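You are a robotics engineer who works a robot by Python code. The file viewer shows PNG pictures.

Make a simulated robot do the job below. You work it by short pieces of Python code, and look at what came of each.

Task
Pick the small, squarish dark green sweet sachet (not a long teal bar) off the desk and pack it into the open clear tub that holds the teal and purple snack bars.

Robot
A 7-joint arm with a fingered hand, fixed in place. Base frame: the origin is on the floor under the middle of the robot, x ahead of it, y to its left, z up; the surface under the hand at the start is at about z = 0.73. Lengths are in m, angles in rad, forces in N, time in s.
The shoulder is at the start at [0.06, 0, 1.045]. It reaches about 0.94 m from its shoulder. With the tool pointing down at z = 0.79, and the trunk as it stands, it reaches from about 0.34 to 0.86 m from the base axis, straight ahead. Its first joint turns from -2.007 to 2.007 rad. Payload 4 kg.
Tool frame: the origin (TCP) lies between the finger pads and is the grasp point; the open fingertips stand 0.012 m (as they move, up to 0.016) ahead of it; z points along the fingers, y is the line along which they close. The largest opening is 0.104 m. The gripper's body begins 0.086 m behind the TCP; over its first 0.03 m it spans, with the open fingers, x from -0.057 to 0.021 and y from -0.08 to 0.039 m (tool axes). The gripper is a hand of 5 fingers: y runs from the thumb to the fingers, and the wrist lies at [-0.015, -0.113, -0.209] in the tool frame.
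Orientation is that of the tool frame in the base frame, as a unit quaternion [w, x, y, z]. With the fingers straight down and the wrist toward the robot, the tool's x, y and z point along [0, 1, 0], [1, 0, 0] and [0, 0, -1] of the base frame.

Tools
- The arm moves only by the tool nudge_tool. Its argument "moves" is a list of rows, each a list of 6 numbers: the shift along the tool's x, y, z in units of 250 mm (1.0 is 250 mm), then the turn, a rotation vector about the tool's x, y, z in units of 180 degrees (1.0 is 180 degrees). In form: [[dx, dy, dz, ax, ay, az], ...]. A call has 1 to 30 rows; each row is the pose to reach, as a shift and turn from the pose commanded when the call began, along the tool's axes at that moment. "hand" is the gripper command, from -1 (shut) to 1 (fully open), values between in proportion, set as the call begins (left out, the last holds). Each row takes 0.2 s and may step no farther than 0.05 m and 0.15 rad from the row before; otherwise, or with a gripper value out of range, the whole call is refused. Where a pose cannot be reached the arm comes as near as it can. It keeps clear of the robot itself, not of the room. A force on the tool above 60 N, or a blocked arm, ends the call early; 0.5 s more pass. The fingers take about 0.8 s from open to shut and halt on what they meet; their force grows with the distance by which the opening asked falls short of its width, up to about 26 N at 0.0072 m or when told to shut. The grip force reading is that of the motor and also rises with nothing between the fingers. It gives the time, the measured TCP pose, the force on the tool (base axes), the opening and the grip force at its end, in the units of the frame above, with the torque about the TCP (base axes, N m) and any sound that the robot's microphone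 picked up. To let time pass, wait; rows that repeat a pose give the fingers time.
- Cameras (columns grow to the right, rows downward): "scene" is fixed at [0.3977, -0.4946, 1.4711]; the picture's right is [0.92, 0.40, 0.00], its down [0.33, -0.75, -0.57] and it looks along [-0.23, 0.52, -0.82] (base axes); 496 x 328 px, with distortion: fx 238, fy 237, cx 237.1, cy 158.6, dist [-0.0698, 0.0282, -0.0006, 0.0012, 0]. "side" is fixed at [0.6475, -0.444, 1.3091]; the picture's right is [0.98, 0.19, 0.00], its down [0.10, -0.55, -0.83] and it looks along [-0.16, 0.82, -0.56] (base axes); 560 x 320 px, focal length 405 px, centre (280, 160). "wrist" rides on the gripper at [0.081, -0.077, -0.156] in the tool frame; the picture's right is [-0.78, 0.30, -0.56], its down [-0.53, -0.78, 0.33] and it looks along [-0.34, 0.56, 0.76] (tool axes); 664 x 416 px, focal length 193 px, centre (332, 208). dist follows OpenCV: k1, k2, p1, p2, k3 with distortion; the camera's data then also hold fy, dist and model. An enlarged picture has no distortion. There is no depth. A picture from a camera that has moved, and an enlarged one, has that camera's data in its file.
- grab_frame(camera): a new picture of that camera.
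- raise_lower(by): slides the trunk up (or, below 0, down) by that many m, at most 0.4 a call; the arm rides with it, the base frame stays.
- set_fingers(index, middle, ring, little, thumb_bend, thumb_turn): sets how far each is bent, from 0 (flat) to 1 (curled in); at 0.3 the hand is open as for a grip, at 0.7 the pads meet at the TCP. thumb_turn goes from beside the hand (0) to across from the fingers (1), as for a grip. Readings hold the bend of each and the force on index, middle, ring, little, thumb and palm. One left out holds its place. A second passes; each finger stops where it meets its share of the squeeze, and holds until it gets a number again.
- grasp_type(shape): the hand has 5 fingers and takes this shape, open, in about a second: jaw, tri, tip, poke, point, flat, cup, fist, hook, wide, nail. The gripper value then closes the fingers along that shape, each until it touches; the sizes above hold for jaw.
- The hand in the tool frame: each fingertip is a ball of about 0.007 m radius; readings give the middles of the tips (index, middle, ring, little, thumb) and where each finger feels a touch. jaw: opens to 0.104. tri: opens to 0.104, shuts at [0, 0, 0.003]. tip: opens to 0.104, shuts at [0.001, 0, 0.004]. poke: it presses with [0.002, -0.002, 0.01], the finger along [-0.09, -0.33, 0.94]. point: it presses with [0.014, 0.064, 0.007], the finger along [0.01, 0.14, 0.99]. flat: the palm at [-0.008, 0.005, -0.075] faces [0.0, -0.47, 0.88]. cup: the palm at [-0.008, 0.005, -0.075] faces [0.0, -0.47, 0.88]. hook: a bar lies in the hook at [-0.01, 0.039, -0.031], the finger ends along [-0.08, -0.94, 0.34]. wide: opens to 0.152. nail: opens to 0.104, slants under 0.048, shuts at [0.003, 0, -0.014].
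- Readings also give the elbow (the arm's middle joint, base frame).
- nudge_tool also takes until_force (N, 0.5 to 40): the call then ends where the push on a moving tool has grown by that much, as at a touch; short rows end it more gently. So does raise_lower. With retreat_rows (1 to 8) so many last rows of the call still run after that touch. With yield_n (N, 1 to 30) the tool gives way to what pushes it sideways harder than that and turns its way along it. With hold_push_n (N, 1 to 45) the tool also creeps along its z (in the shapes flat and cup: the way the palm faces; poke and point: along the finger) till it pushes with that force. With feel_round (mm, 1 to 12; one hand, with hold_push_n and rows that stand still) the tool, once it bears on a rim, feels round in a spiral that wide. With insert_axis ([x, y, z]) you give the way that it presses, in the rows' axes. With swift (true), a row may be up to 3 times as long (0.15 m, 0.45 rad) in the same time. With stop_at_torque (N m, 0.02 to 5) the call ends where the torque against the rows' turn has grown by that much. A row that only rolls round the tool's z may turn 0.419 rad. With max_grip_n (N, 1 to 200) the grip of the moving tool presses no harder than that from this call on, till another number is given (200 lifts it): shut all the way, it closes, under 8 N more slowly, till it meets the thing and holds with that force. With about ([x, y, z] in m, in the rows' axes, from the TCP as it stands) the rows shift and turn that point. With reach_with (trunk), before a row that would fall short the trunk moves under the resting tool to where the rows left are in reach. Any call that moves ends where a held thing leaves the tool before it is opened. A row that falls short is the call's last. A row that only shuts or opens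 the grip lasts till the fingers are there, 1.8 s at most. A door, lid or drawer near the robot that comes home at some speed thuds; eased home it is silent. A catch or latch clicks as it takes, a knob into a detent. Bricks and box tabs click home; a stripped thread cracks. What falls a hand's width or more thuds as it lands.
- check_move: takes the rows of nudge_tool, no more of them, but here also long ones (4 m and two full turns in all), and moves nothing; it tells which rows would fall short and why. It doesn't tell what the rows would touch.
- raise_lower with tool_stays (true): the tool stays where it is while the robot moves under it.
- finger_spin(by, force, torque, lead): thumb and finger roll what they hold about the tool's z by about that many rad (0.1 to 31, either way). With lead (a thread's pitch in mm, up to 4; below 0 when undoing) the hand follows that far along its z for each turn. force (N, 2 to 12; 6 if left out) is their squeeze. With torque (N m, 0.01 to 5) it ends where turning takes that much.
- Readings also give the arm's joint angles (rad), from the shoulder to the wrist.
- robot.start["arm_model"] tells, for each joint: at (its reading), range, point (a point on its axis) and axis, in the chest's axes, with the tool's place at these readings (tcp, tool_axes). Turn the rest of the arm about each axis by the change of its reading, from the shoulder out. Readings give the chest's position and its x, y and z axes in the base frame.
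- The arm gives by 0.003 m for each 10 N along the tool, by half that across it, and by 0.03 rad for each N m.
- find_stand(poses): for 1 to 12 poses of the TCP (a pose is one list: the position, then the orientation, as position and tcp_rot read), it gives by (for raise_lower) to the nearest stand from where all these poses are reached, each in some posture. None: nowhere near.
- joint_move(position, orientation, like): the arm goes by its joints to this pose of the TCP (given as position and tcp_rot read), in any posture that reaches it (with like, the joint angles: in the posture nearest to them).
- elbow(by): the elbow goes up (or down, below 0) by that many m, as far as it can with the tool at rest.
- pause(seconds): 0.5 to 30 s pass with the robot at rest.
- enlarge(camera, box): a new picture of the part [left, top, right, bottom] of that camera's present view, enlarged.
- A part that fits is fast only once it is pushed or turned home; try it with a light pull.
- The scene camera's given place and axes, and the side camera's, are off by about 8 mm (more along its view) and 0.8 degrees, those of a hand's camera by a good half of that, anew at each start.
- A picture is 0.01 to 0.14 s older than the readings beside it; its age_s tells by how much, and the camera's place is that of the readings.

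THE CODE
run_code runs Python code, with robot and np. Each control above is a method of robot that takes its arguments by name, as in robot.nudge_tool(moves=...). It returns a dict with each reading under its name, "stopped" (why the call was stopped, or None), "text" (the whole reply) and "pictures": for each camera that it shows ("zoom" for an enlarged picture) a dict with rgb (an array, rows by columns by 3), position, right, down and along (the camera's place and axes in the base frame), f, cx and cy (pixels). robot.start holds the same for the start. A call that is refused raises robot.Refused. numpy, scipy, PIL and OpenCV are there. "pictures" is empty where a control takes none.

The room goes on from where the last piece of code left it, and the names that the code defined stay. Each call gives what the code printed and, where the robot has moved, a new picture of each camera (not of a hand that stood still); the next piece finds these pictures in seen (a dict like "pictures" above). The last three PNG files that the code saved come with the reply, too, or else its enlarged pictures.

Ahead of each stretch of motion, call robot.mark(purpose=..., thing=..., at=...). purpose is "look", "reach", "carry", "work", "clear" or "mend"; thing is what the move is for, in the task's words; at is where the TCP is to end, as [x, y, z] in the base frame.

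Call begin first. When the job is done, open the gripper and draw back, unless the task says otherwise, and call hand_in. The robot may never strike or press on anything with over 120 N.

Request:
begin()

```text
The code runs in /workdir/runs/start0.
time_s: 0.0
position: [0.4775, 0.163, 1.0011]
tcp_rot: [0.0, 0.707, 0.707, 0.0]
force: [-0.4, 0.0, 0.6]
torque: [-0.01, 0.0, -0.01]
width: 0.1035
finger_force: 0.0
shape: jaw
bend: [0.3, 0.3, 0.3, 0.3, 0.3, 0.97]
finger forces: [0.1, 0.0, 0.1, 0.1, 0.0, 0.0]
fingertips: [[0.006, 0.0587, 0.0032], [-0.0112, 0.0587, 0.0046], [-0.0279, 0.058, 0.0007], [-0.0431, 0.0574, -0.0192], [-0.0008, -0.0593, 0.0019]]
joint angles: [-1.576, 0.291, -1.279, 2.009, 0.105, 0.438, 0.314]
elbow: [0.0609, 0.1008, 1.3816]
trunk travel left (down, up): [-0.625, 0.365]
chest position: [-0.0007, 0.0009, 1.0447]
chest axes: [[1.0, -0.0002, -0.0007], [0.0002, 1.0, -0.0013], [0.0007, 0.0013, 1.0]]
at 0 s; pictures: scene, wrist, side
```

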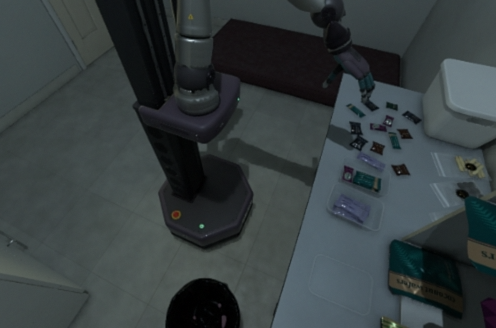

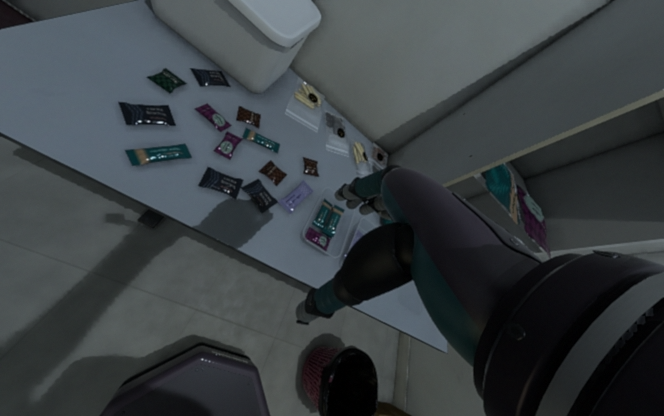

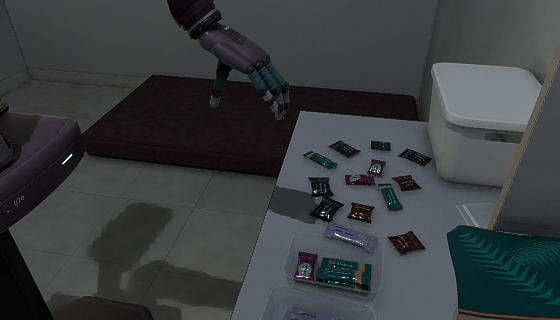

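```python
from PIL import Image
import cv2
print({k:(v if k not in ('pictures','text') else None) for k,v in robot.start.items()})
for k,p in robot.start['pictures'].items():
    print(k,{a:b for a,b in p.items() if a!='rgb'})
z1=robot.enlarge(camera='side',box=[290,125,450,225])
z2=robot.enlarge(camera='side',box=[260,200,440,320])
z3=robot.enlarge(camera='wrist',box=[110,50,290,180])
```

```text
{'stopped': None, 'text': None, 'time_s': 0.0, 'position': [0.4775, 0.163, 1.0011], 'tcp_rot': [0.0, 0.707, 0.707, 0.0], 'force': [-0.4, 0.0, 0.6], 'torque': [-0.01, 0.0, -0.01], 'width': 0.1035, 'finger_force': 0.0, 'shape': 'jaw', 'bend': [0.3, 0.3, 0.3, 0.3, 0.3, 0.97], 'finger forces': [0.1, 0.0, 0.1, 0.1, 0.0, 0.0], 'fingertips': [[0.006, 0.0587, 0.0032], [-0.0112, 0.0587, 0.0046], [-0.0279, 0.058, 0.0007], [-0.0431, 0.0574, -0.0192], [-0.0008, -0.0593, 0.0019]], 'joint angles': [-1.576, 0.291, -1.279, 2.009, 0.105, 0.438, 0.314], 'elbow': [0.0609, 0.1008, 1.3816], 'trunk travel left (down, up)': [-0.625, 0.365], 'chest position': [-0.0007, 0.0009, 1.0447], 'chest axes': [[1.0, -0.0002, -0.0007], [0.0002, 1.0, -0.0013], [0.0007, 0.0013, 1.0]], 'pictures': None, 'arm_model': {'at': [-1.57516, 0.29095, -1.28002, 2.00905, 0.10559, 0.4372, 0.31416], 'range': [[-1.95477, 1.95477], [-0.31416, 2.70526], [-2.56563, 2.56563], [0.03491, 2.6529], [-2.86234, 2.86234], [-2.00713, 2.00713], [-3.00197, 3.00197]], 'point': [[0.0593, -0.0012, -0.0998], [0.0592, -0.0013, 0.0002], [0.059, 0.0287, 0.1008], [0.0585, 0.0987, 0.3356], [0.1557, 0.1134, 0.2818], [0.3621, 0.1447, 0.1675], [0.4042, 0.1447, 0.1116]], 'axis': [[0.0007, 0.0013, -1.0], [-1.0, -0.0044, -0.0007], [-0.002, 0.2857, 0.9583], [-0.2906, 0.9168, -0.2739], [0.8672, 0.1314, -0.4802], [-0.2464, 0.9514, -0.1846], [0.6024, 0.0011,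 -0.7982]], 'slides': [False, False, False, False, False, False, False], 'tcp': [0.4757, 0.16, -0.0416], 'tool_axes': [[0.0003, 1.0, 0.0017], [1.0, -0.0003, 0.0008], [0.0008, 0.0017, -1.0]]}}
scene {'position': array([ 0.3977, -0.4946,  1.4711]), 'right': array([0.9168, 0.3994, 0.    ]), 'down': array([ 0.3283, -0.7537, -0.5694]), 'along': array([-0.2274,  0.522 , -0.8221]), 'f': 238.0, 'cx': 237.1, 'cy': 158.6, 'fy': 237.0, 'dist': array([-0.0698,  0.0282, -0.0006,  0.0012,  0.    ]), 'model': 'radial', 'age_s': 0.093}
wrist {'position': array([0.3993, 0.2434, 1.1587]), 'right': array([ 0.2964, -0.7763,  0.5563]), 'down': array([-0.7772, -0.5345, -0.3319]), 'along': array([ 0.5551, -0.334 , -0.7618]), 'f': 193.0, 'cx': 332.0, 'cy': 208.0, 'age_s': 0.035}
side {'position': array([ 0.6475, -0.444 ,  1.3091]), 'right': array([0.9824, 0.187 , 0.    ]), 'down': array([ 0.1043, -0.5479, -0.83  ]), 'along': array([-0.1553,  0.8154, -0.5577]), 'f': 405.3, 'cx': 280.0, 'cy': 160.0, 'age_s': 0.124}
at 0 s; pictures: 002_zoom.png, 003_zoom.png, 004_zoom.png
```

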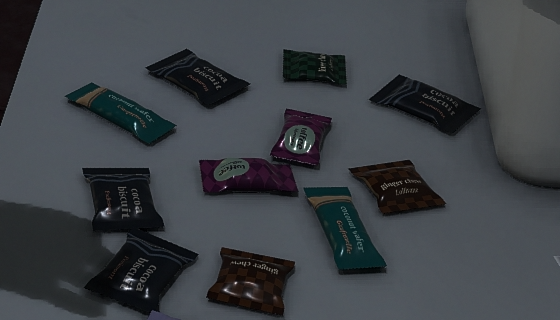

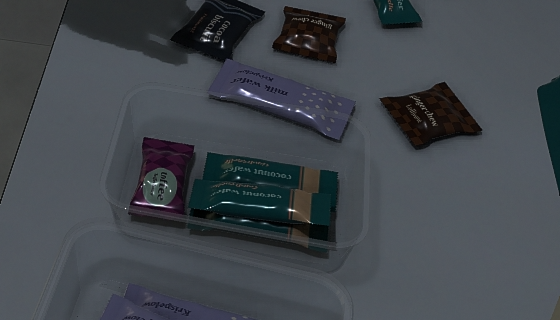

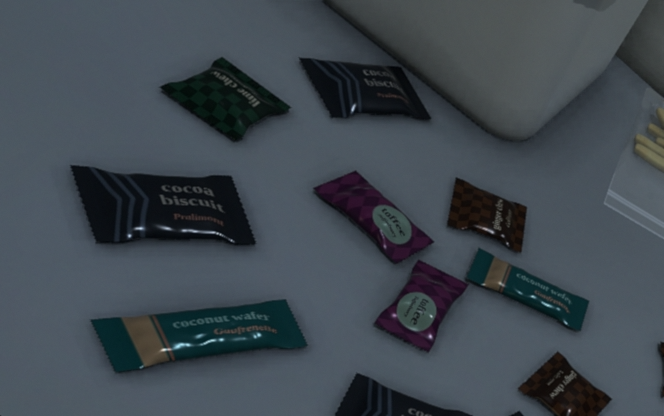

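```python
z4=robot.enlarge(camera='scene',box=[310,140,410,240])
z5=robot.enlarge(camera='side',box=[355,130,405,162])
z6=robot.enlarge(camera='wrist',box=[135,58,200,102])
for z in (z4,z5,z6):
    p=z['pictures']['zoom']; print(p['rgb'].shape,{a:b for a,b in p.items() if a!='rgb'})
```

```text
(324, 496, 3) {'position': array([ 0.3977, -0.4946,  1.4711]), 'right': array([0.9168, 0.3994, 0.    ]), 'down': array([ 0.3283, -0.7537, -0.5694]), 'along': array([-0.2274,  0.522 , -0.8221]), 'f': 743.4, 'cx': -145.6, 'cy': 59.8, 'age_s': 0.093}
(320, 560, 3) {'position': array([ 0.6475, -0.444 ,  1.3091]), 'right': array([0.9824, 0.187 , 0.    ]), 'down': array([ 0.1043, -0.5479, -0.83  ]), 'along': array([-0.1553,  0.8154, -0.5577]), 'f': 4052.8, 'cx': -720.0, 'cy': 300.0, 'age_s': 0.124}
(416, 664, 3) {'position': array([0.3993, 0.2434, 1.1587]), 'right': array([ 0.2964, -0.7763,  0.5563]), 'down': array([-0.7772, -0.5345, -0.3319]), 'along': array([ 0.5551, -0.334 , -0.7618]), 'f': 1824.8, 'cx': 1887.3, 'cy': 1418.2, 'age_s': 0.035}
at 0 s; pictures: 005_zoom.png, 006_zoom.png, 007_zoom.png
```

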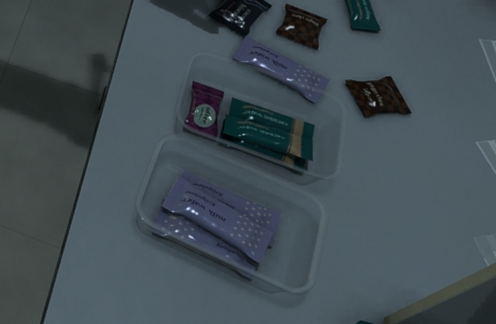

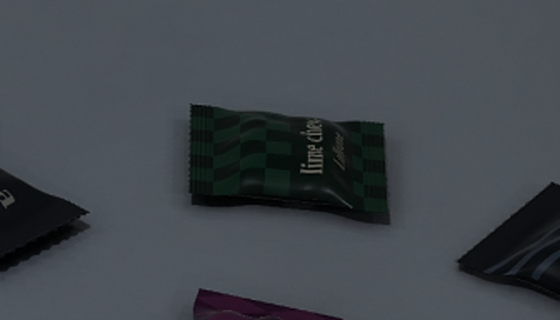

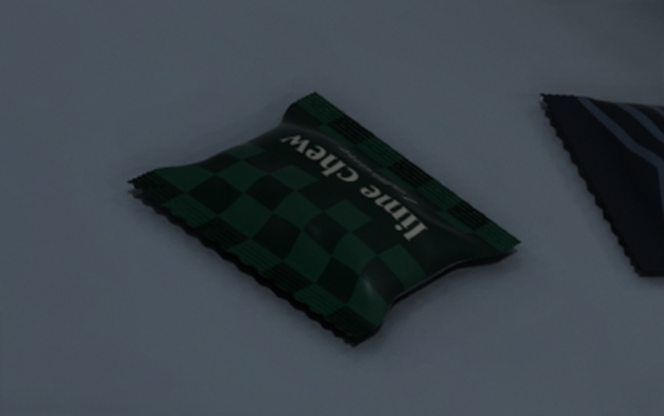

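```python
def ray(p,u,v):
    if 'dist' in p and p.get('dist') is not None:
        K=np.array([[p['f'],0,p['cx']],[0,p.get('fy',p['f']),p['cy']],[0,0,1]])
        x,y=cv2.undistortPoints(np.array([[[u,v]]],float),K,np.array(p['dist'],float))[0,0]
    else:
        x,y=(u-p['cx'])/p['f'],(v-p['cy'])/p['f']
    d=x*np.array(p['right'])+y*np.array(p['down'])+np.array(p['along'])
    return np.array(p['position']),d/np.linalg.norm(d)
def onz(p,u,v,z):
    o,d=ray(p,u,v); return o+d*(z-o[2])/d[2]
def tri(*obs):
    A=np.zeros((3,3));b=np.zeros(3);rs=[]
    for p,u,v in obs:
        o,d=ray(p,u,v);M=np.eye(3)-np.outer(d,d);A+=M;b+=M@o;rs.append((o,M))
    X=np.linalg.solve(A,b)
    return X,[round(float(np.linalg.norm(M@(X-o))),4) for o,M in rs]
def proj(p,X):
    d=np.array(X)-p['position'];z=d@p['along']
    return np.array([p['cx']+p['f']*(d@p['right'])/z,p['cy']+p['f']*(d@p['down'])/z])
np.set_printoptions(precision=4,suppress=True)
P=lambda z:z['pictures']['zoom']
S=[(191,104),(189,193),(389,212),(384,123)]
W=[(128,182),(354,345),(521,243),(315,92)]
for s,w in zip(S,W):
    print(tri((P(z5),*s),(P(z6),*w)), onz(P(z5),*s,0.735), onz(P(z6),*w,0.735))
z7=robot.enlarge(camera='scene',box=[340,85,430,145])
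z8=robot.enlarge(camera='wrist',box=[275,175,385,265])
z9=robot.enlarge(camera='side',box=[275,220,395,310])
```

```text
(array([0.717 , 0.5539, 0.7269]), [0.0022, 0.0022]) [0.7146 0.5365 0.735 ] [0.7135 0.5499 0.735 ]
(array([0.7164, 0.5065, 0.7265]), [0.0017, 0.0017]) [0.7142 0.4901 0.735 ] [0.712  0.5026 0.735 ]
(array([0.769 , 0.5058, 0.7278]), [0.0023, 0.0023]) [0.7659 0.4905 0.735 ] [0.7655 0.5032 0.735 ]
(array([0.7694, 0.5533, 0.7273]), [0.0024, 0.0024]) [0.7661 0.5362 0.735 ] [0.7656 0.5499 0.735 ]
at 0 s; pictures: 008_zoom.png, 009_zoom.png, 010_zoom.png
```

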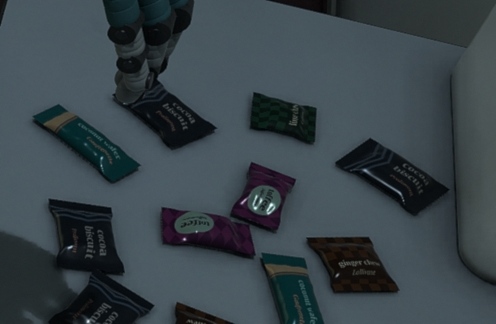

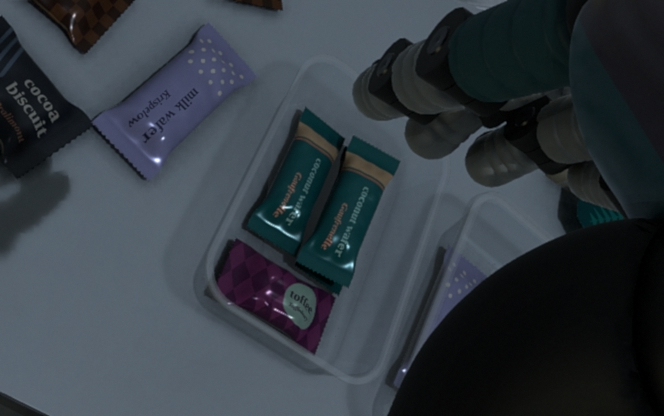

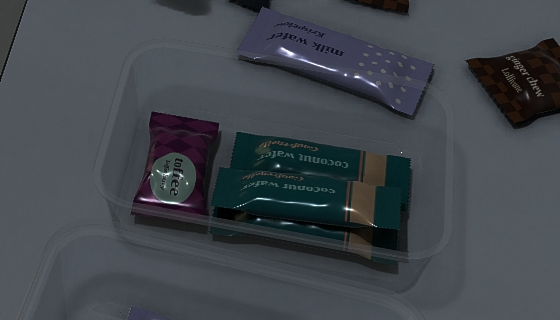

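```python
from scipy.spatial.transform import Rotation as Rot
def q2R(q): return Rot.from_quat([q[1],q[2],q[3],q[0]]).as_matrix()
def R2q(R):
    x,y,z,w=Rot.from_matrix(R).as_quat(); return [float(w),float(x),float(y),float(z)]
def mkR(yaw,theta,phi):
    # yaw: heading of closing axis (deg); theta: tilt about closing axis (index side down); phi: finger side up
    y=np.array([np.cos(np.radians(yaw)),np.sin(np.radians(yaw)),0]);z=np.array([0,0,-1.]);x=np.cross(y,z)
    R=np.c_[x,y,z]
    return R@Rot.from_euler('x',-phi,degrees=True).as_matrix()@Rot.from_euler('y',-theta,degrees=True).as_matrix()
print(mkR(90,40,5))
for th,ph in [(0,0),(20,0),(30,0),(35,0),(40,0),(45,0),(30,5),(35,5),(40,5),(45,5),(25,10),(30,10),(35,10)]:
    R=mkR(90,th,ph);p=np.array([0.743,0.53,0.738])
    w=p+R@np.array([-0.015,-0.113,-0.209])
    try:
        r=robot.find_stand(poses=[list(p)+R2q(R)])
        print(th,ph,w,round(np.hypot(w[0]-0.059,w[1]),3),r['text'])
    except Exception as e: print(th,ph,e)
# toffee corners / teal corners in tub
pr=[((150,113),(236,239)),((221,122),(214,289)),((133,210),(337,294)),((208,218),(314,354))]
for s,w in [((150,113),(236,239)),((132,211),(314,354)),((208,218),(337,294)),((221,122),(236,239)),((150,113),(214,289))]:
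    print(s,w,tri((P(z9),*s),(P(z8),*w)))
print('wafer',tri((P(z9),264,8),(P(z8),91,122)),tri((P(z9),237,55),(P(z8),146,181)),tri((P(z9),435,63),(P(z8),205,23)),tri((P(z9),418,117),(P(z8),257,75)))
```

```text
[[-0.766   0.      0.6428]
 [ 0.056   0.9962  0.0668]
 [-0.6403  0.0872 -0.7631]]
0 0 [0.758 0.417 0.947] 0.814 by: None
20 0 [0.6856 0.417  0.9395] 0.753 by: None
30 0 [0.6515 0.417  0.9265] 0.725 by: None
35 0 [0.6354 0.417  0.9178] 0.711 by: None
40 0 [0.6201 0.417  0.9077] 0.699 by: None
45 0 [0.6058 0.417  0.8964] 0.688 by: None
30 5 [0.6515 0.401  0.9159] 0.715 by: None
35 5 [0.6354 0.4018 0.9073] 0.703 by: None
40 5 [0.6201 0.4026 0.8973] 0.691 by: None
45 5 [0.6058 0.4036 0.8859] 0.68 by: None
25 10 [0.6683 0.3847 0.9112] 0.721 by: None
30 10 [0.6515 0.386  0.904 ] 0.707 by: None
35 10 [0.6354 0.3875 0.8955] 0.695 by: None
(150, 113) (236, 239) (array([0.5958, 0.0966, 0.7459]), [0.017, 0.017])
(132, 211) (314, 354) (array([0.5823, 0.0292, 0.7349]), [0.0009, 0.0009])
(208, 218) (337, 294) (array([0.62  , 0.0294, 0.738 ]), [0.0009, 0.0009])
(221, 122) (236, 239) (array([0.6189, 0.0976, 0.7332]), [0.0005, 0.0005])
(150, 113) (214, 289) (array([0.5833, 0.0973, 0.7346]), [0.0033, 0.0033])
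wafer (array([0.6344, 0.1964, 0.7286]), [0.0014, 0.0014]) (array([0.6225, 0.1556, 0.7275]), [0.0012, 0.0012]) (array([0.7326, 0.1688, 0.7292]), [0.0014, 0.0014]) (array([0.7231, 0.1258, 0.7289]), [0.0013, 0.0013])
at 0 s; pictures: scene, wrist, side
```

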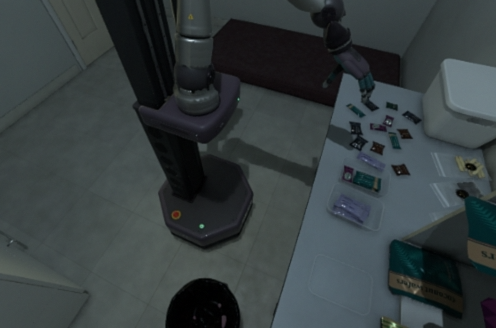

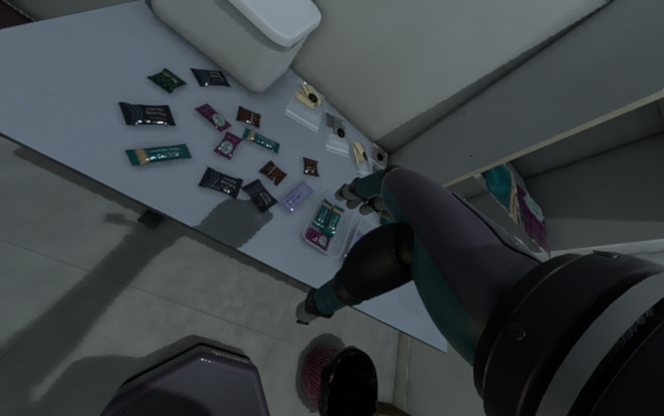

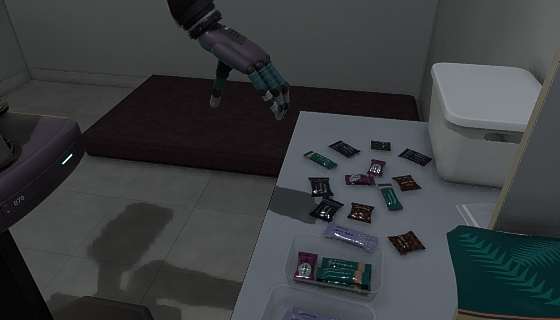

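```python
def test(yaw,th,ph,p=(0.743,0.53,0.738)):
    R=mkR(yaw,th,ph);p=np.array(p)
    w=p+R@np.array([-0.015,-0.113,-0.209])
    r=robot.find_stand(poses=[[float(a) for a in p]+R2q(R)])
    print(yaw,th,ph,w,round(np.hypot(w[0]-0.059,w[1]),3),r['text'].replace('\n',' | '))
for a in [(38,0,15),(38,0,20),(38,0,25),(38,0,30),(38,0,35),(38,0,45),(90,50,0),(90,55,0),(90,50,5),(90,55,5),(90,45,10),(90,40,15),(90,30,25),(0,-35,0),(0,-45,0),(0,-30,15),(0,-20,30),(0,0,45),(70,30,15),(70,35,15),(60,20,20)]:
    test(*a)
test(0,0,0,(0.65,0.06,0.77))
```

```text
38 0 15 [0.6236 0.4177 0.9106] 0.702 by: None
38 0 20 [0.6122 0.4088 0.8957] 0.688 by: None
38 0 25 [0.6019 0.4007 0.8797] 0.675 by: None
38 0 30 [0.5928 0.3936 0.8625] 0.663 by: -0.2
38 0 35 [0.5848 0.3874 0.8444] 0.653 by: -0.2
38 0 45 [0.5728 0.378  0.8059] 0.638 by: -0.2
90 50 0 [0.5925 0.417  0.8838] 0.677 by: None
90 55 0 [0.5804 0.417  0.8702] 0.668 by: None
90 50 5 [0.5925 0.4047 0.8734] 0.67 by: None
90 55 5 [0.5804 0.4059 0.8598] 0.661 by: -0.2
90 45 10 [0.6058 0.3912 0.8744] 0.672 by: None
90 40 15 [0.6201 0.3769 0.8727] 0.676 by: None
90 30 25 [0.6515 0.3479 0.8611] 0.687 by: None
0 -35 0 [0.63   0.3978 0.9006] 0.696 by: None
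0 -45 0 [0.63   0.3716 0.8752] 0.681 by: None
0 -30 15 [0.5889 0.4125 0.8763] 0.672 by: None
0 -20 30 [0.5495 0.4444 0.8471] 0.662 by: -0.2
0 0 45 [0.5153 0.515  0.8059] 0.688 by: None
70 30 15 [0.603  0.4129 0.8908] 0.683 by: None
70 35 15 [0.5887 0.4205 0.8824] 0.676 by: None
60 20 20 [0.6057 0.407  0.8887] 0.682 by: None
0 0 0 [0.537 0.045 0.979] 0.48 by: 0.0
at 0 s; pictures: scene, wrist, side
```

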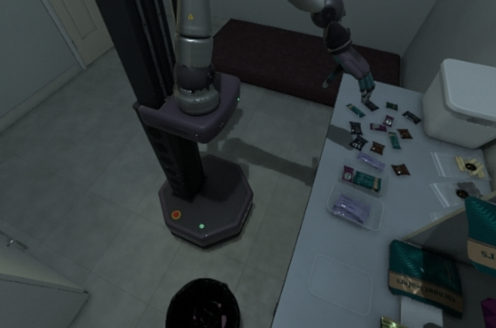

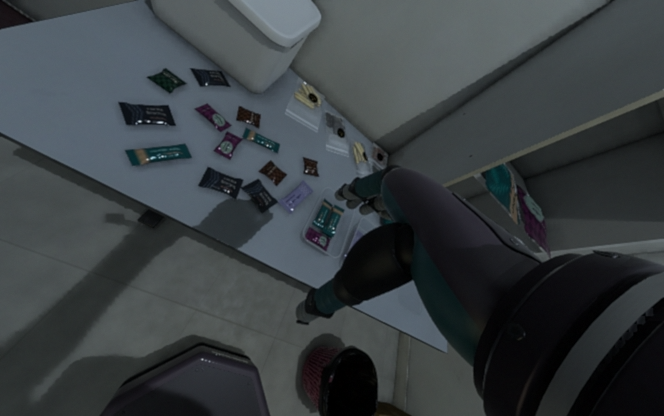

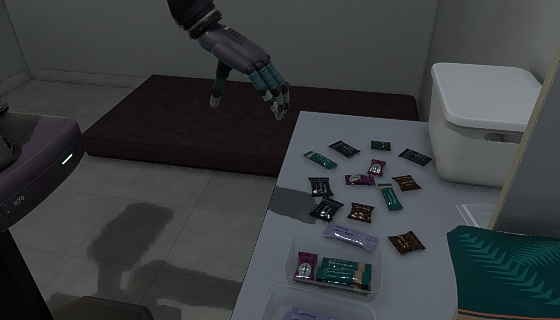

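```python
cur_p=np.array(robot.start['position']);cur_R=q2R(robot.start['tcp_rot'])
def row(p,R,p0=None,R0=None):
    p0=cur_p if p0 is None else p0;R0=cur_R if R0 is None else R0
    return [float(a) for a in np.r_[R0.T@(np.array(p)-p0)/0.25,Rot.from_matrix(R0.T@R).as_rotvec()/np.pi]]
for th,ph in [(30,5),(35,5),(40,5),(45,5),(50,5),(55,5)]:
    R=mkR(90,th,ph);p=np.array([0.743,0.53,0.738+0.14])
    w=p+R@np.array([-0.015,-0.113,-0.209])
    r=robot.check_move(moves=[row(p,R)])
    print(th,ph,round(np.linalg.norm(w-[0.059,0,1.045]),3),r['text'])
print(r.keys())
```

```text
30 5 0.716 would fall short: row 1 (row 1: joint 4 at its end (1 is at the shoulder); short by 0.012 m and 0.035 rad; no clear posture reaches the last pose from here; with reach_with the robot looks for a place from which the rows are in reach)
fingertips at the last pose, as now bent (base frame): [[0.738, 0.587, 0.879], [0.754, 0.587, 0.887], [0.766, 0.586, 0.899], [0.77, 0.582, 0.922], [0.743, 0.47, 0.873]]
35 5 0.703 every row is in reach
fingertips at the last pose, as now bent (base frame): [[0.739, 0.587, 0.879], [0.753, 0.587, 0.888], [0.765, 0.586, 0.901], [0.766, 0.582, 0.925], [0.743, 0.47, 0.873]]
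40 5 0.691 every row is in reach
fingertips at the last pose, as now bent (base frame): [[0.739, 0.587, 0.879], [0.753, 0.587, 0.889], [0.764, 0.586, 0.903], [0.763, 0.582, 0.927], [0.743, 0.47, 0.873]]
45 5 0.68 every row is in reach
fingertips at the last pose, as now bent (base frame): [[0.74, 0.587, 0.878], [0.753, 0.587, 0.89], [0.762, 0.585, 0.904], [0.759, 0.581, 0.928], [0.743, 0.47, 0.873]]
50 5 0.67 every row is in reach
fingertips at the last pose, as now bent (base frame): [[0.741, 0.587, 0.878], [0.752, 0.587, 0.891], [0.76, 0.585, 0.906], [0.755, 0.581, 0.93], [0.744, 0.47, 0.873]]
55 5 0.662 every row is in reach
fingertips at the last pose, as now bent (base frame): [[0.741, 0.587, 0.878], [0.752, 0.587, 0.891], [0.758, 0.585, 0.908], [0.751, 0.581, 0.931], [0.744, 0.47, 0.873]]
dict_keys(['stopped', 'text', 'every row is in reach', 'fingertips at the last pose, as now bent (base frame)', 'pictures'])
at 0 s; pictures: scene, wrist, side
```

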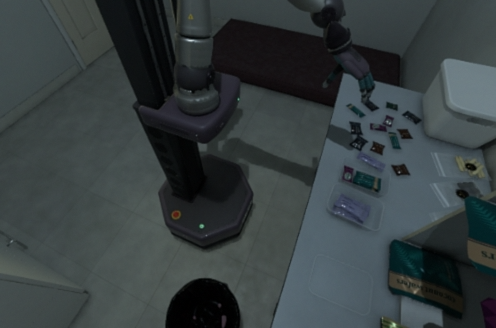

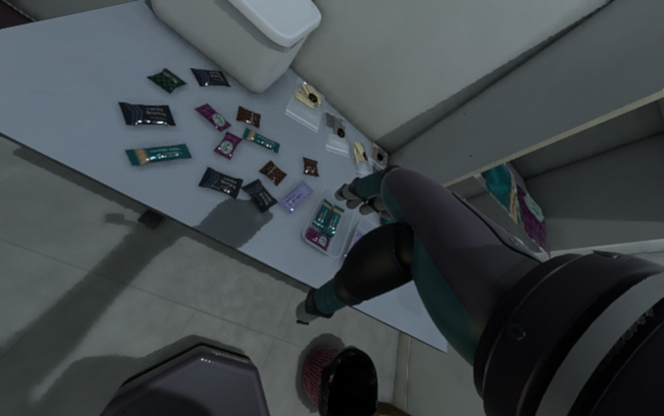

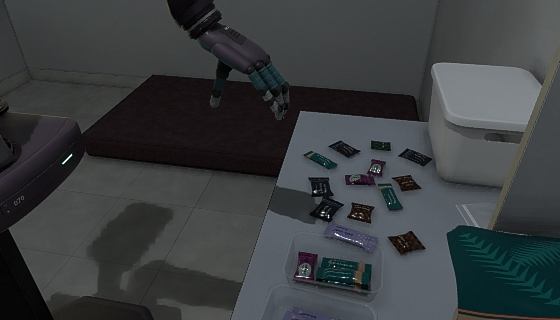

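```python
def bright(p,g=0.6):
    return (255*(p['rgb']/255.)**g).astype(np.uint8)
def draw(p,pts,name,g=0.6,r=None,scale=2):
    im=cv2.resize(bright(p,g),None,fx=scale,fy=scale,interpolation=cv2.INTER_CUBIC)
    for X in pts:
        u=(proj(p,X)+0.5)*scale-0.5; d=(np.array(X)-p['position'])@p['along']
        cv2.circle(im,(int(round(u[0])),int(round(u[1]))),2,(255,0,0),-1)
        if r: cv2.circle(im,(int(round(u[0])),int(round(u[1]))),int(round(scale*p['f']*r/d)),(255,255,0),1)
    Image.fromarray(im).save(name)
tips=[cur_p+cur_R@np.array(t) for t in robot.start['fingertips']]
a=robot.enlarge(camera='side',box=[130,0,340,130])
b=robot.enlarge(camera='scene',box=[270,0,420,110])
c=robot.enlarge(camera='wrist',box=[250,150,450,340])
draw(P(a),tips+[robot.start['pictures']['wrist']['position']],'a.png',r=0.007)
draw(P(b),tips+[robot.start['pictures']['wrist']['position']],'b.png',r=0.007)
draw(P(c),tips,'c.png',r=0.007)
```

```text
at 0 s; pictures: a.png, b.png, c.png
```

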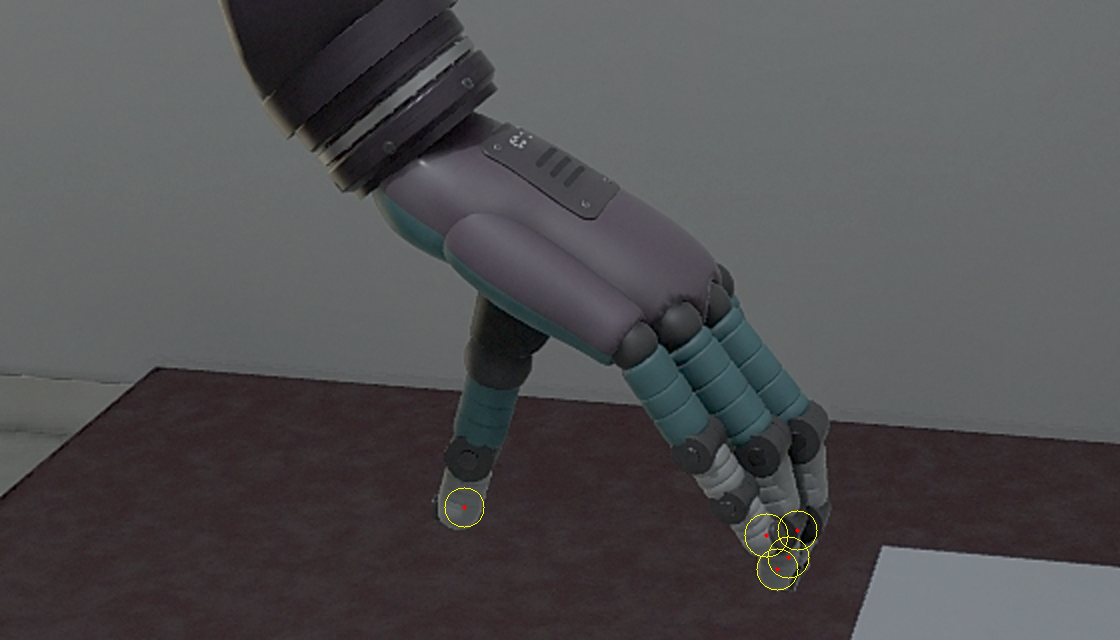

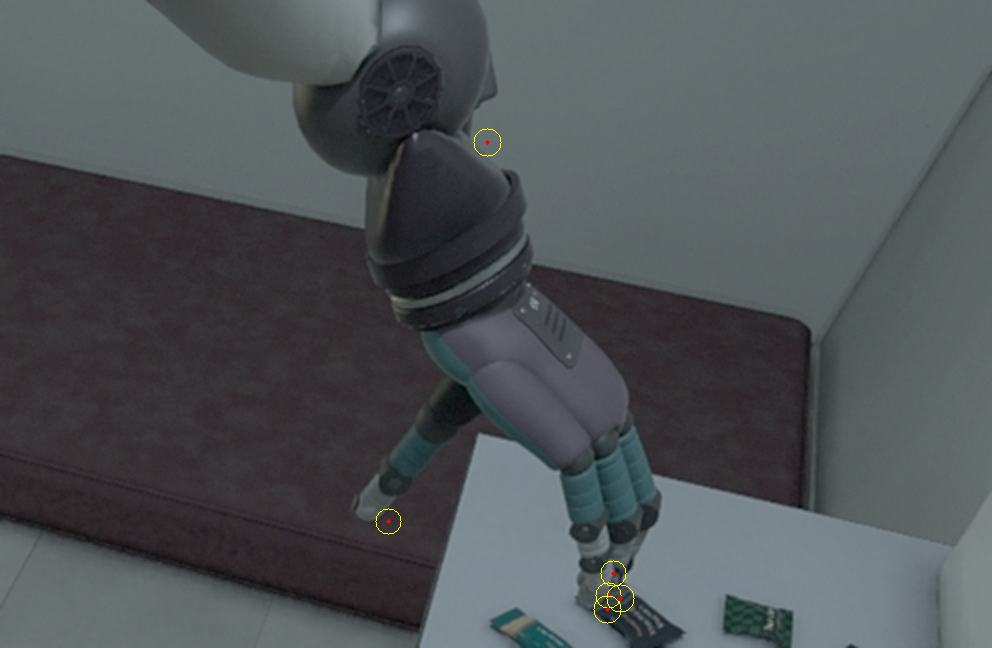

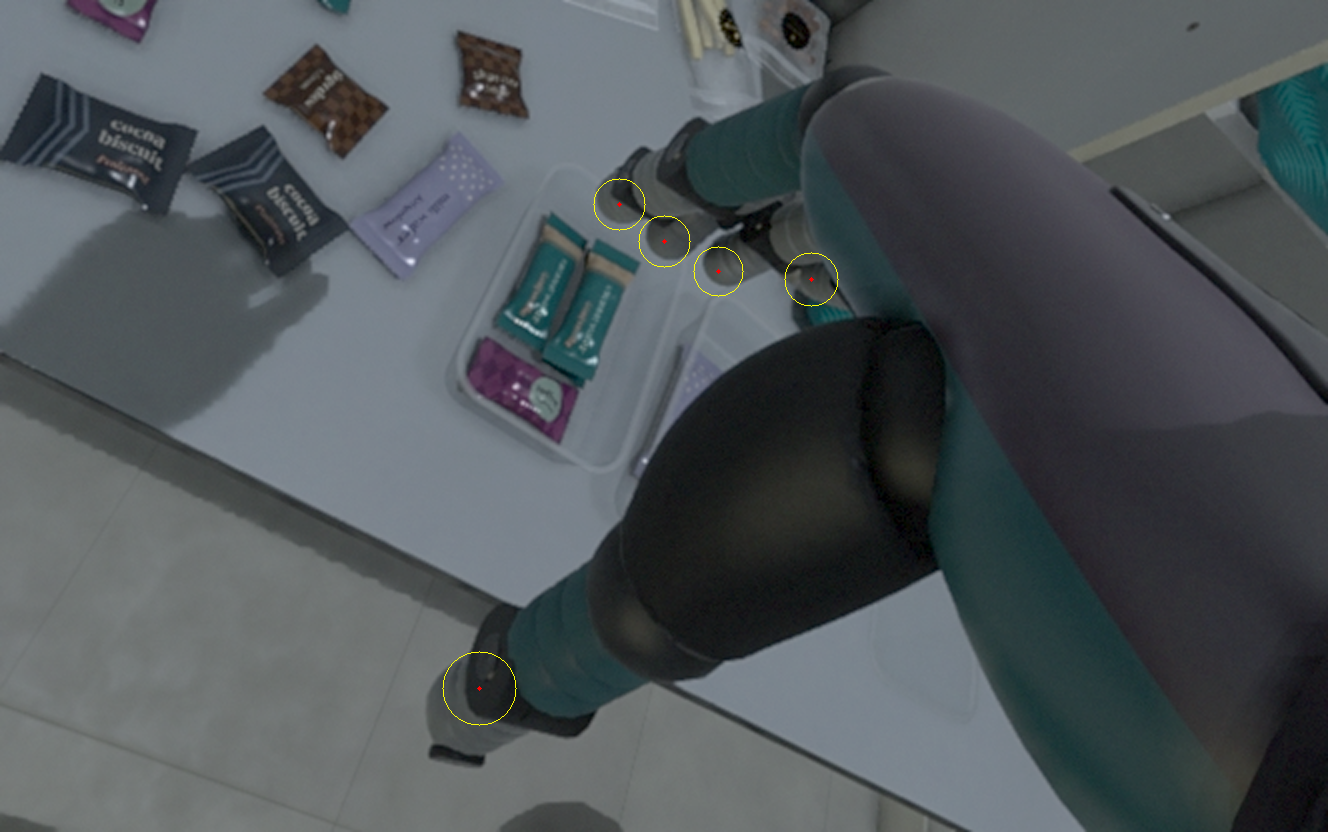

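```python
t1=robot.enlarge(camera='side',box=[278,226,392,306])
t2=robot.enlarge(camera='wrist',box=[292,185,372,262])
t3=robot.enlarge(camera='scene',box=[325,150,400,205])
for z,n in ((t1,'a.png'),(t2,'b.png'),(t3,'c.png')):
    p=P(z);im=p['rgb'].astype(float)
    lo,hi=np.percentile(im,1),np.percentile(im,99.5)
    im=np.clip((im-lo)/(hi-lo),0,1)
    Image.fromarray(cv2.resize((255*im).astype(np.uint8),None,fx=2,fy=2,interpolation=cv2.INTER_CUBIC)).save(n)
```

```text
at 0 s; pictures: a.png, b.png, c.png
```

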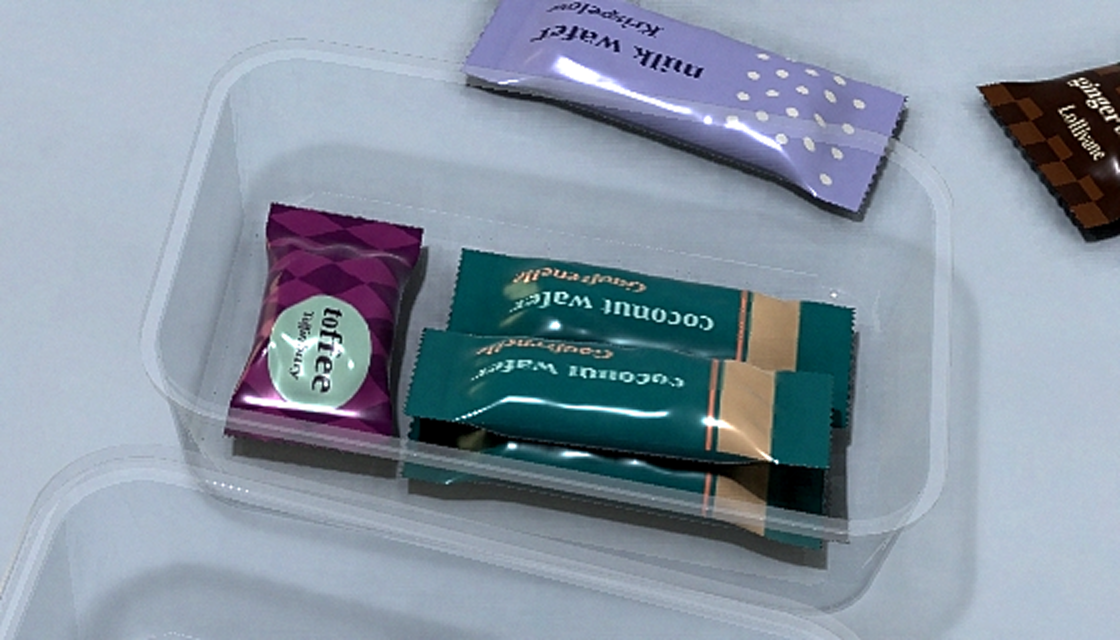

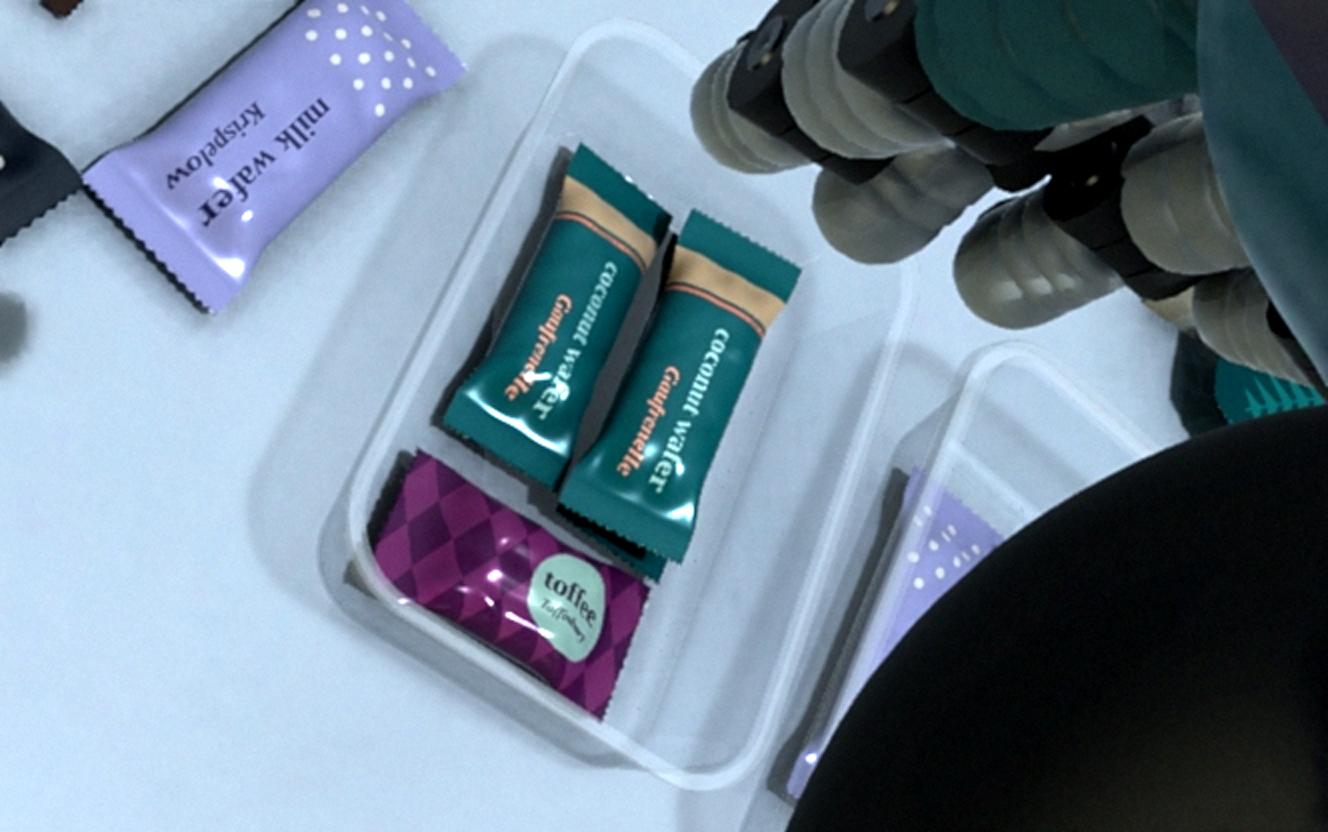

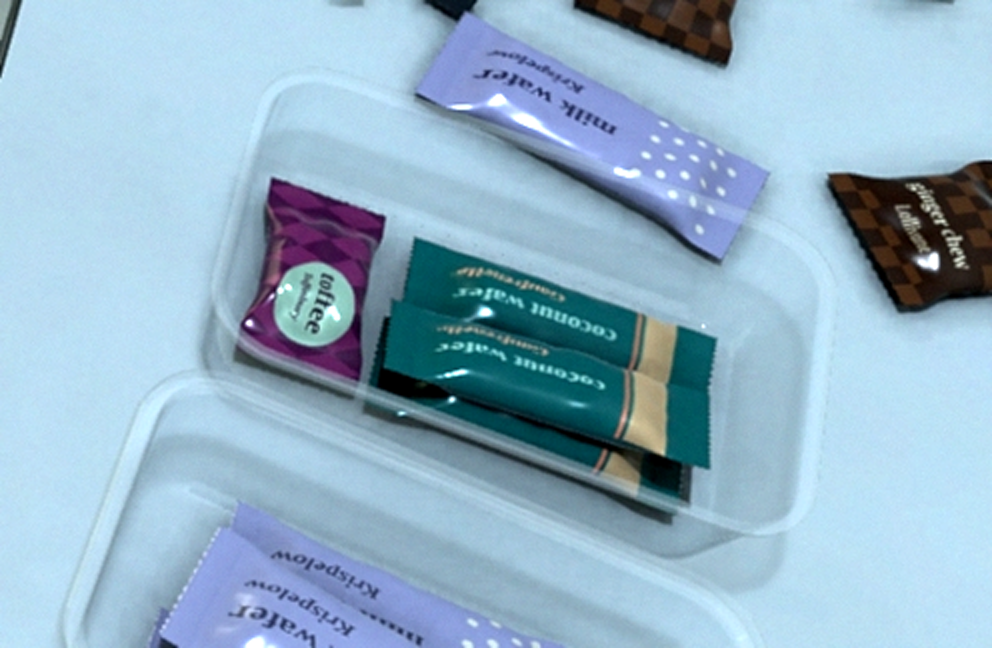

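```python
from scipy.optimize import least_squares
h=lambda u,v:((u+0.5)/2-0.5,(v+0.5)/2-0.5)
# observations: name -> list of (camera, picture, u, v)
obs={}
def add(n,cam,p,uv): obs.setdefault(n,[]).append((cam,p,uv[0],uv[1]))
T1,T2,T3=P(t1),P(t2),P(t3)
for n,s,w,c in [('tof_fr',(424,228),(418,450),(386,215)),('tof_nl',(224,434),(602,720),None),
                ('b1_fl',(463,249),(443,420),(414,238)),('b1_fr',(855,307),(581,143),(717,336)),
                ('b2_fl',(424,328),(558,502),(393,298)),('b2_nl',(405,416),(682,564),(383,368)),('b2_nr',(829,467),(802,270),(710,467)),('b2_fr',(833,374),(693,208),(708,388)),
                ('w_nl',(466,80),(216,314),(415,93)),('w_nr',(857,210),(467,68),(720,259)),('w_fl',None,(81,176),(467,13)),('w_fr',(907,97),None,(769,172))]:
    if s: add(n,'side',T1,h(*s))
    if w: add(n,'wrist',T2,h(*w))
    if c: add(n,'scene',T3,h(*c))
C=[(253,92),(250,127),(314,143),(317,108)]
for i,(s,w,c) in enumerate(zip(S,W,C)):
    add('g%d'%i,'side',P(z5),s);add('g%d'%i,'wrist',P(z6),w);add('g%d'%i,'scene',P(z7),c)
for n,s,w,c in [('teal_a',(66,96),(91,319),(33,118)),('teal_b',(150,145),(308,345),(112,182)),('teal_c',(177,125),(285,299),(139,166)),('cb_a',(370,99),(300,58),(335,163)),('cb_b',(454,135),(431,119),(415,214))]:
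    add(n,'side',P(z1),s);add(n,'wrist',P(z3),w);add(n,'scene',P(z7),c)
for n,o in obs.items(): print(n,tri(*[(p,u,v) for c,p,u,v in o]))
```

```text
tof_fr (array([0.6144, 0.1   , 0.7356]), [0.0051, 0.0037, 0.0073])
tof_nl (array([0.5823, 0.0283, 0.7339]), [0.0015, 0.0015])
b1_fl (array([0.6245, 0.0966, 0.7341]), [0.0048, 0.0044, 0.0073])
b1_fr (array([0.7141, 0.0934, 0.7377]), [0.0059, 0.004, 0.0077])
b2_fl (array([0.6185, 0.0644, 0.7419]), [0.0051, 0.0039, 0.0071])
b2_nl (array([0.6173, 0.0317, 0.7502]), [0.0052, 0.0042, 0.0075])
b2_nr (array([0.7067, 0.0299, 0.7575]), [0.0059, 0.0038, 0.0074])
b2_fr (array([0.7079, 0.0624, 0.7503]), [0.0065, 0.0042, 0.0082])
w_nl (array([0.6186, 0.1564, 0.7309]), [0.0057, 0.0043, 0.0082])
w_nr (array([0.7155, 0.1283, 0.7329]), [0.0055, 0.0048, 0.0077])
w_fl (array([0.6255, 0.1973, 0.7393]), [0.0045, 0.0045])
w_fr (array([0.7367, 0.2062, 0.6937]), [0.0018, 0.0018])
g0 (array([0.7114, 0.5526, 0.7293]), [0.0053, 0.0051, 0.0088])
g1 (array([0.7113, 0.5056, 0.7286]), [0.0048, 0.0044, 0.0079])
g2 (array([0.7629, 0.5046, 0.7302]), [0.0056, 0.0051, 0.0088])
g3 (array([0.7634, 0.5518, 0.73  ]), [0.0056, 0.005, 0.0087])
teal_a (array([0.5437, 0.4635, 0.7195]), [0.0079, 0.0199, 0.0124])
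teal_b (array([0.6107, 0.3897, 0.7277]), [0.0048, 0.0052, 0.0086])
teal_c (array([0.6291, 0.4168, 0.7298]), [0.0047, 0.0051, 0.0087])
cb_a (array([0.7922, 0.5169, 0.7194]), [0.0117, 0.0249, 0.0145])
cb_b (array([0.8427, 0.4493, 0.7286]), [0.0072, 0.0052, 0.0098])
at 0 s; pictures: none, as the robot has not moved
```

```python
obs.pop('teal_a');obs.pop('cb_a')
known=[('side',P(a),h(461,508),tips[4]),('scene',P(b),h(366,505),tips[4]),('wrist',P(c) if isinstance(c,dict) else None,None,None)]
known=known[:2]
cz=robot.enlarge(camera='wrist',box=[250,150,450,340])
known+= [('wrist',P(cz),h(622,202),tips[0]),('wrist',P(cz),h(667,238),tips[1]),('wrist',P(cz),h(725,264),tips[2])]
cams=['side','scene','wrist']
def corr(p,cam,x):
    d=x[6*cams.index(cam):6*cams.index(cam)+6]
    M=np.c_[p['right'],p['down'],p['along']]
    M2=M@Rot.from_rotvec(d[3:]).as_matrix()
    q=dict(p);q['position']=p['position']+M@d[:3];q['right'],q['down'],q['along']=M2.T
    return q
def BA(obs,known):
    names=list(obs)
    X0=np.array([tri(*[(p,u,v) for c,p,u,v in obs[n]])[0] for n in names])
    def res(x):
        r=[]
        for i,cn in enumerate(cams):
            s=0.55 if cn=='wrist' else 1
            r+=list(x[6*i:6*i+3]/(np.array([0.005,0.005,0.009])*s));r+=list(x[6*i+3:6*i+6]/(np.radians(0.55)*s))
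        X=x[18:].reshape(-1,3)
        for n,Xi in zip(names,X):
            for cn,p,u,v in obs[n]:
                q=corr(p,cn,x);d=np.linalg.norm(Xi-q['position'])
                r+=list((proj(q,Xi)-[u,v])/p['f']*d/0.0007)
        for cn,p,uv,Xi in known:
            q=corr(p,cn,x);d=np.linalg.norm(Xi-q['position'])
            r+=list((proj(q,Xi)-uv)/p['f']*d/0.0015)
        return np.array(r)
    s=least_squares(res,np.r_[np.zeros(18),X0.ravel()],loss='soft_l1',x_scale=0.01)
    return s.x[:18],dict(zip(names,s.x[18:].reshape(-1,3))),s
cx_,PX,s=BA(obs,known)
print(cx_.reshape(3,6),s.cost)
for n in PX: print(n,PX[n])
rim={'side':(T1,[(300,38),(450,58),(205,100),(165,240),(140,330),(185,410),(400,457),(700,520),(860,537),(943,480),(950,330),(950,200),(890,137)]),
     'wrist':(T2,[(620,17),(570,52),(490,205),(400,375),(348,500),(375,590),(520,695),(700,790),(757,760),(840,545),(912,300)]),
     'scene':(T3,[(320,68),(262,100),(230,200),(211,290),(250,362),(500,460),(750,535),(812,500),(828,380),(833,280),(780,222)])}
def rr(x):
    cx,cy,a_,b_,r_,yaw,zz=x;out=[]
    for cn,(p,pts) in rim.items():
        q=corr(p,cn,cx_)
        for u in pts:
            X=onz(q,*h(*u),zz)[:2]-[cx,cy];c_,s_=np.cos(yaw),np.sin(yaw)
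            X=np.abs([c_*X[0]+s_*X[1],-s_*X[0]+c_*X[1]])-[a_-r_,b_-r_]
            out.append(np.linalg.norm(np.maximum(X,0))+min(max(X),0)-r_)
    return np.array(out)
f=least_squares(rr,[0.655,0.06,0.085,0.055,0.02,0,0.775]);print('rim',f.x,np.std(f.fun));tub=f.x
```

```text
[[-0.0004 -0.0027  0.0036 -0.0029  0.0028 -0.0038]
 [ 0.0046  0.0103 -0.0017  0.0036  0.0048  0.0048]
 [-0.0006  0.0004  0.0055 -0.0015  0.0011  0.0005]] 16.167299679628215
tof_fr [0.6194 0.0977 0.7345]
tof_nl [0.5832 0.029  0.735 ]
b1_fl [0.6295 0.0941 0.7329]
b1_fr [0.719  0.0908 0.7364]
b2_fl [0.6235 0.0621 0.7408]
b2_nl [0.6221 0.0295 0.7489]
b2_nr [0.7115 0.0274 0.7561]
b2_fr [0.7126 0.0599 0.7489]
w_nl [0.6238 0.1538 0.7299]
w_nr [0.7203 0.1255 0.7316]
w_fl [0.6353 0.1952 0.7306]
w_fr [0.7321 0.1652 0.7327]
g0 [0.7173 0.5484 0.7286]
g1 [0.7172 0.5018 0.7275]
g2 [0.7689 0.5011 0.729 ]
g3 [0.7695 0.5481 0.7289]
teal_b [0.6163 0.3857 0.7276]
teal_c [0.6348 0.4128 0.7295]
cb_b [0.8486 0.4459 0.7273]
rim [ 0.6505  0.0594  0.085   0.059   0.0253 -0.0367  0.7684] 0.0010641136804183705
at 0 s; pictures: 061_zoom.png
```

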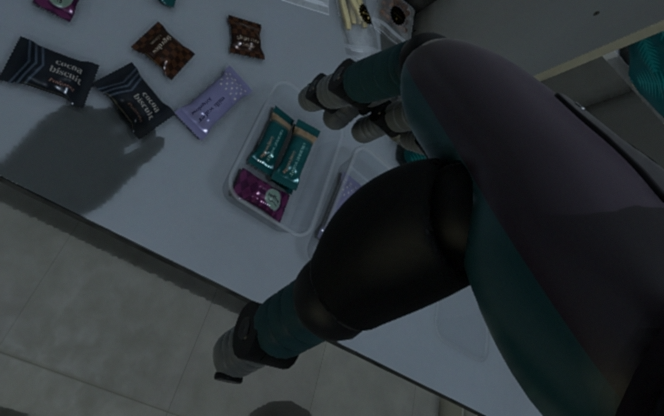

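```python
from scipy.spatial.transform import Slerp
sp=corr(robot.start['pictures']['side'],'side',cx_)
print('bin foot',[onz(sp,u,v,0.725) for u,v in [(430,145),(433,165),(440,180),(500,186)]])
def seg(p0,R0,p1,R1,n,ease=True,ctrl=None,rot_end=1.0):
    out=[];sl=Slerp([0,1],Rot.from_matrix([R0,R1]))
    for i in range(1,n+1):
        t=i/n
        e=lambda t:(0.45*t+0.55*(3*t*t-2*t**3)) if ease else t
        s=e(t)
        if ctrl is None: p=p0+(np.array(p1)-p0)*s
        else:
            c1,c2=np.array(ctrl[0]),np.array(ctrl[1])
            p=(1-s)**3*np.array(p0)+3*(1-s)**2*s*c1+3*(1-s)*s*s*c2+s**3*np.array(p1)
        out.append((p,sl(e(min(1,t/rot_end))).as_matrix()))
    return out
def steps(poses,p0,R0):
    d=[];r=[]
    for p,R in poses:
        d.append(np.linalg.norm(p-p0));r.append(Rot.from_matrix(R0.T@R).magnitude());p0,R0=p,R
    return round(max(d),4),round(max(r),4)
Rg=mkR(90,41,3)
up=np.array([0,0,0.13])
pre=np.array([0.735,0.52,0.795])
p_low=cur_p-up
path=seg(p_low,cur_R,pre,Rg,17,ctrl=[p_low+[0.08,0.12,0.0],pre+[-0.06,-0.08,0.05]])
print(steps(path,p_low,cur_R))
rows=[row(p+up,R) for p,R in path]+[row(np.array([0.743,0.525,0.733])+up,Rg),row(np.array([0.72,0.49,0.83])+up,Rg),row(np.array([0.615,0.062,0.83])+up,Rg),row(np.array([0.615,0.062,0.755])+up,Rg)]
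print(robot.check_move(moves=rows)['text'])
w=np.array([0.743,0.525,0.733])+Rg@np.array([-0.015,-0.113,-0.209]);print(w,np.linalg.norm(w-[0.059,0,0.915]))
```

```text
bin foot [array([0.8758, 0.5611, 0.725 ]), array([0.8723, 0.4628, 0.725 ]), array([0.8812, 0.4   , 0.725 ]), array([1.0174, 0.4028, 0.725 ])]
(np.float64(0.0363), 0.1257)
every row is in reach
fingertips at the last pose, as now bent (base frame): [[0.611, 0.119, 0.883], [0.625, 0.119, 0.894], [0.635, 0.118, 0.908], [0.634, 0.115, 0.932], [0.615, 0.002, 0.882]]
[0.6172 0.4034 0.8944] 0.6890096429786264
at 0 s; pictures: scene, wrist, side
```

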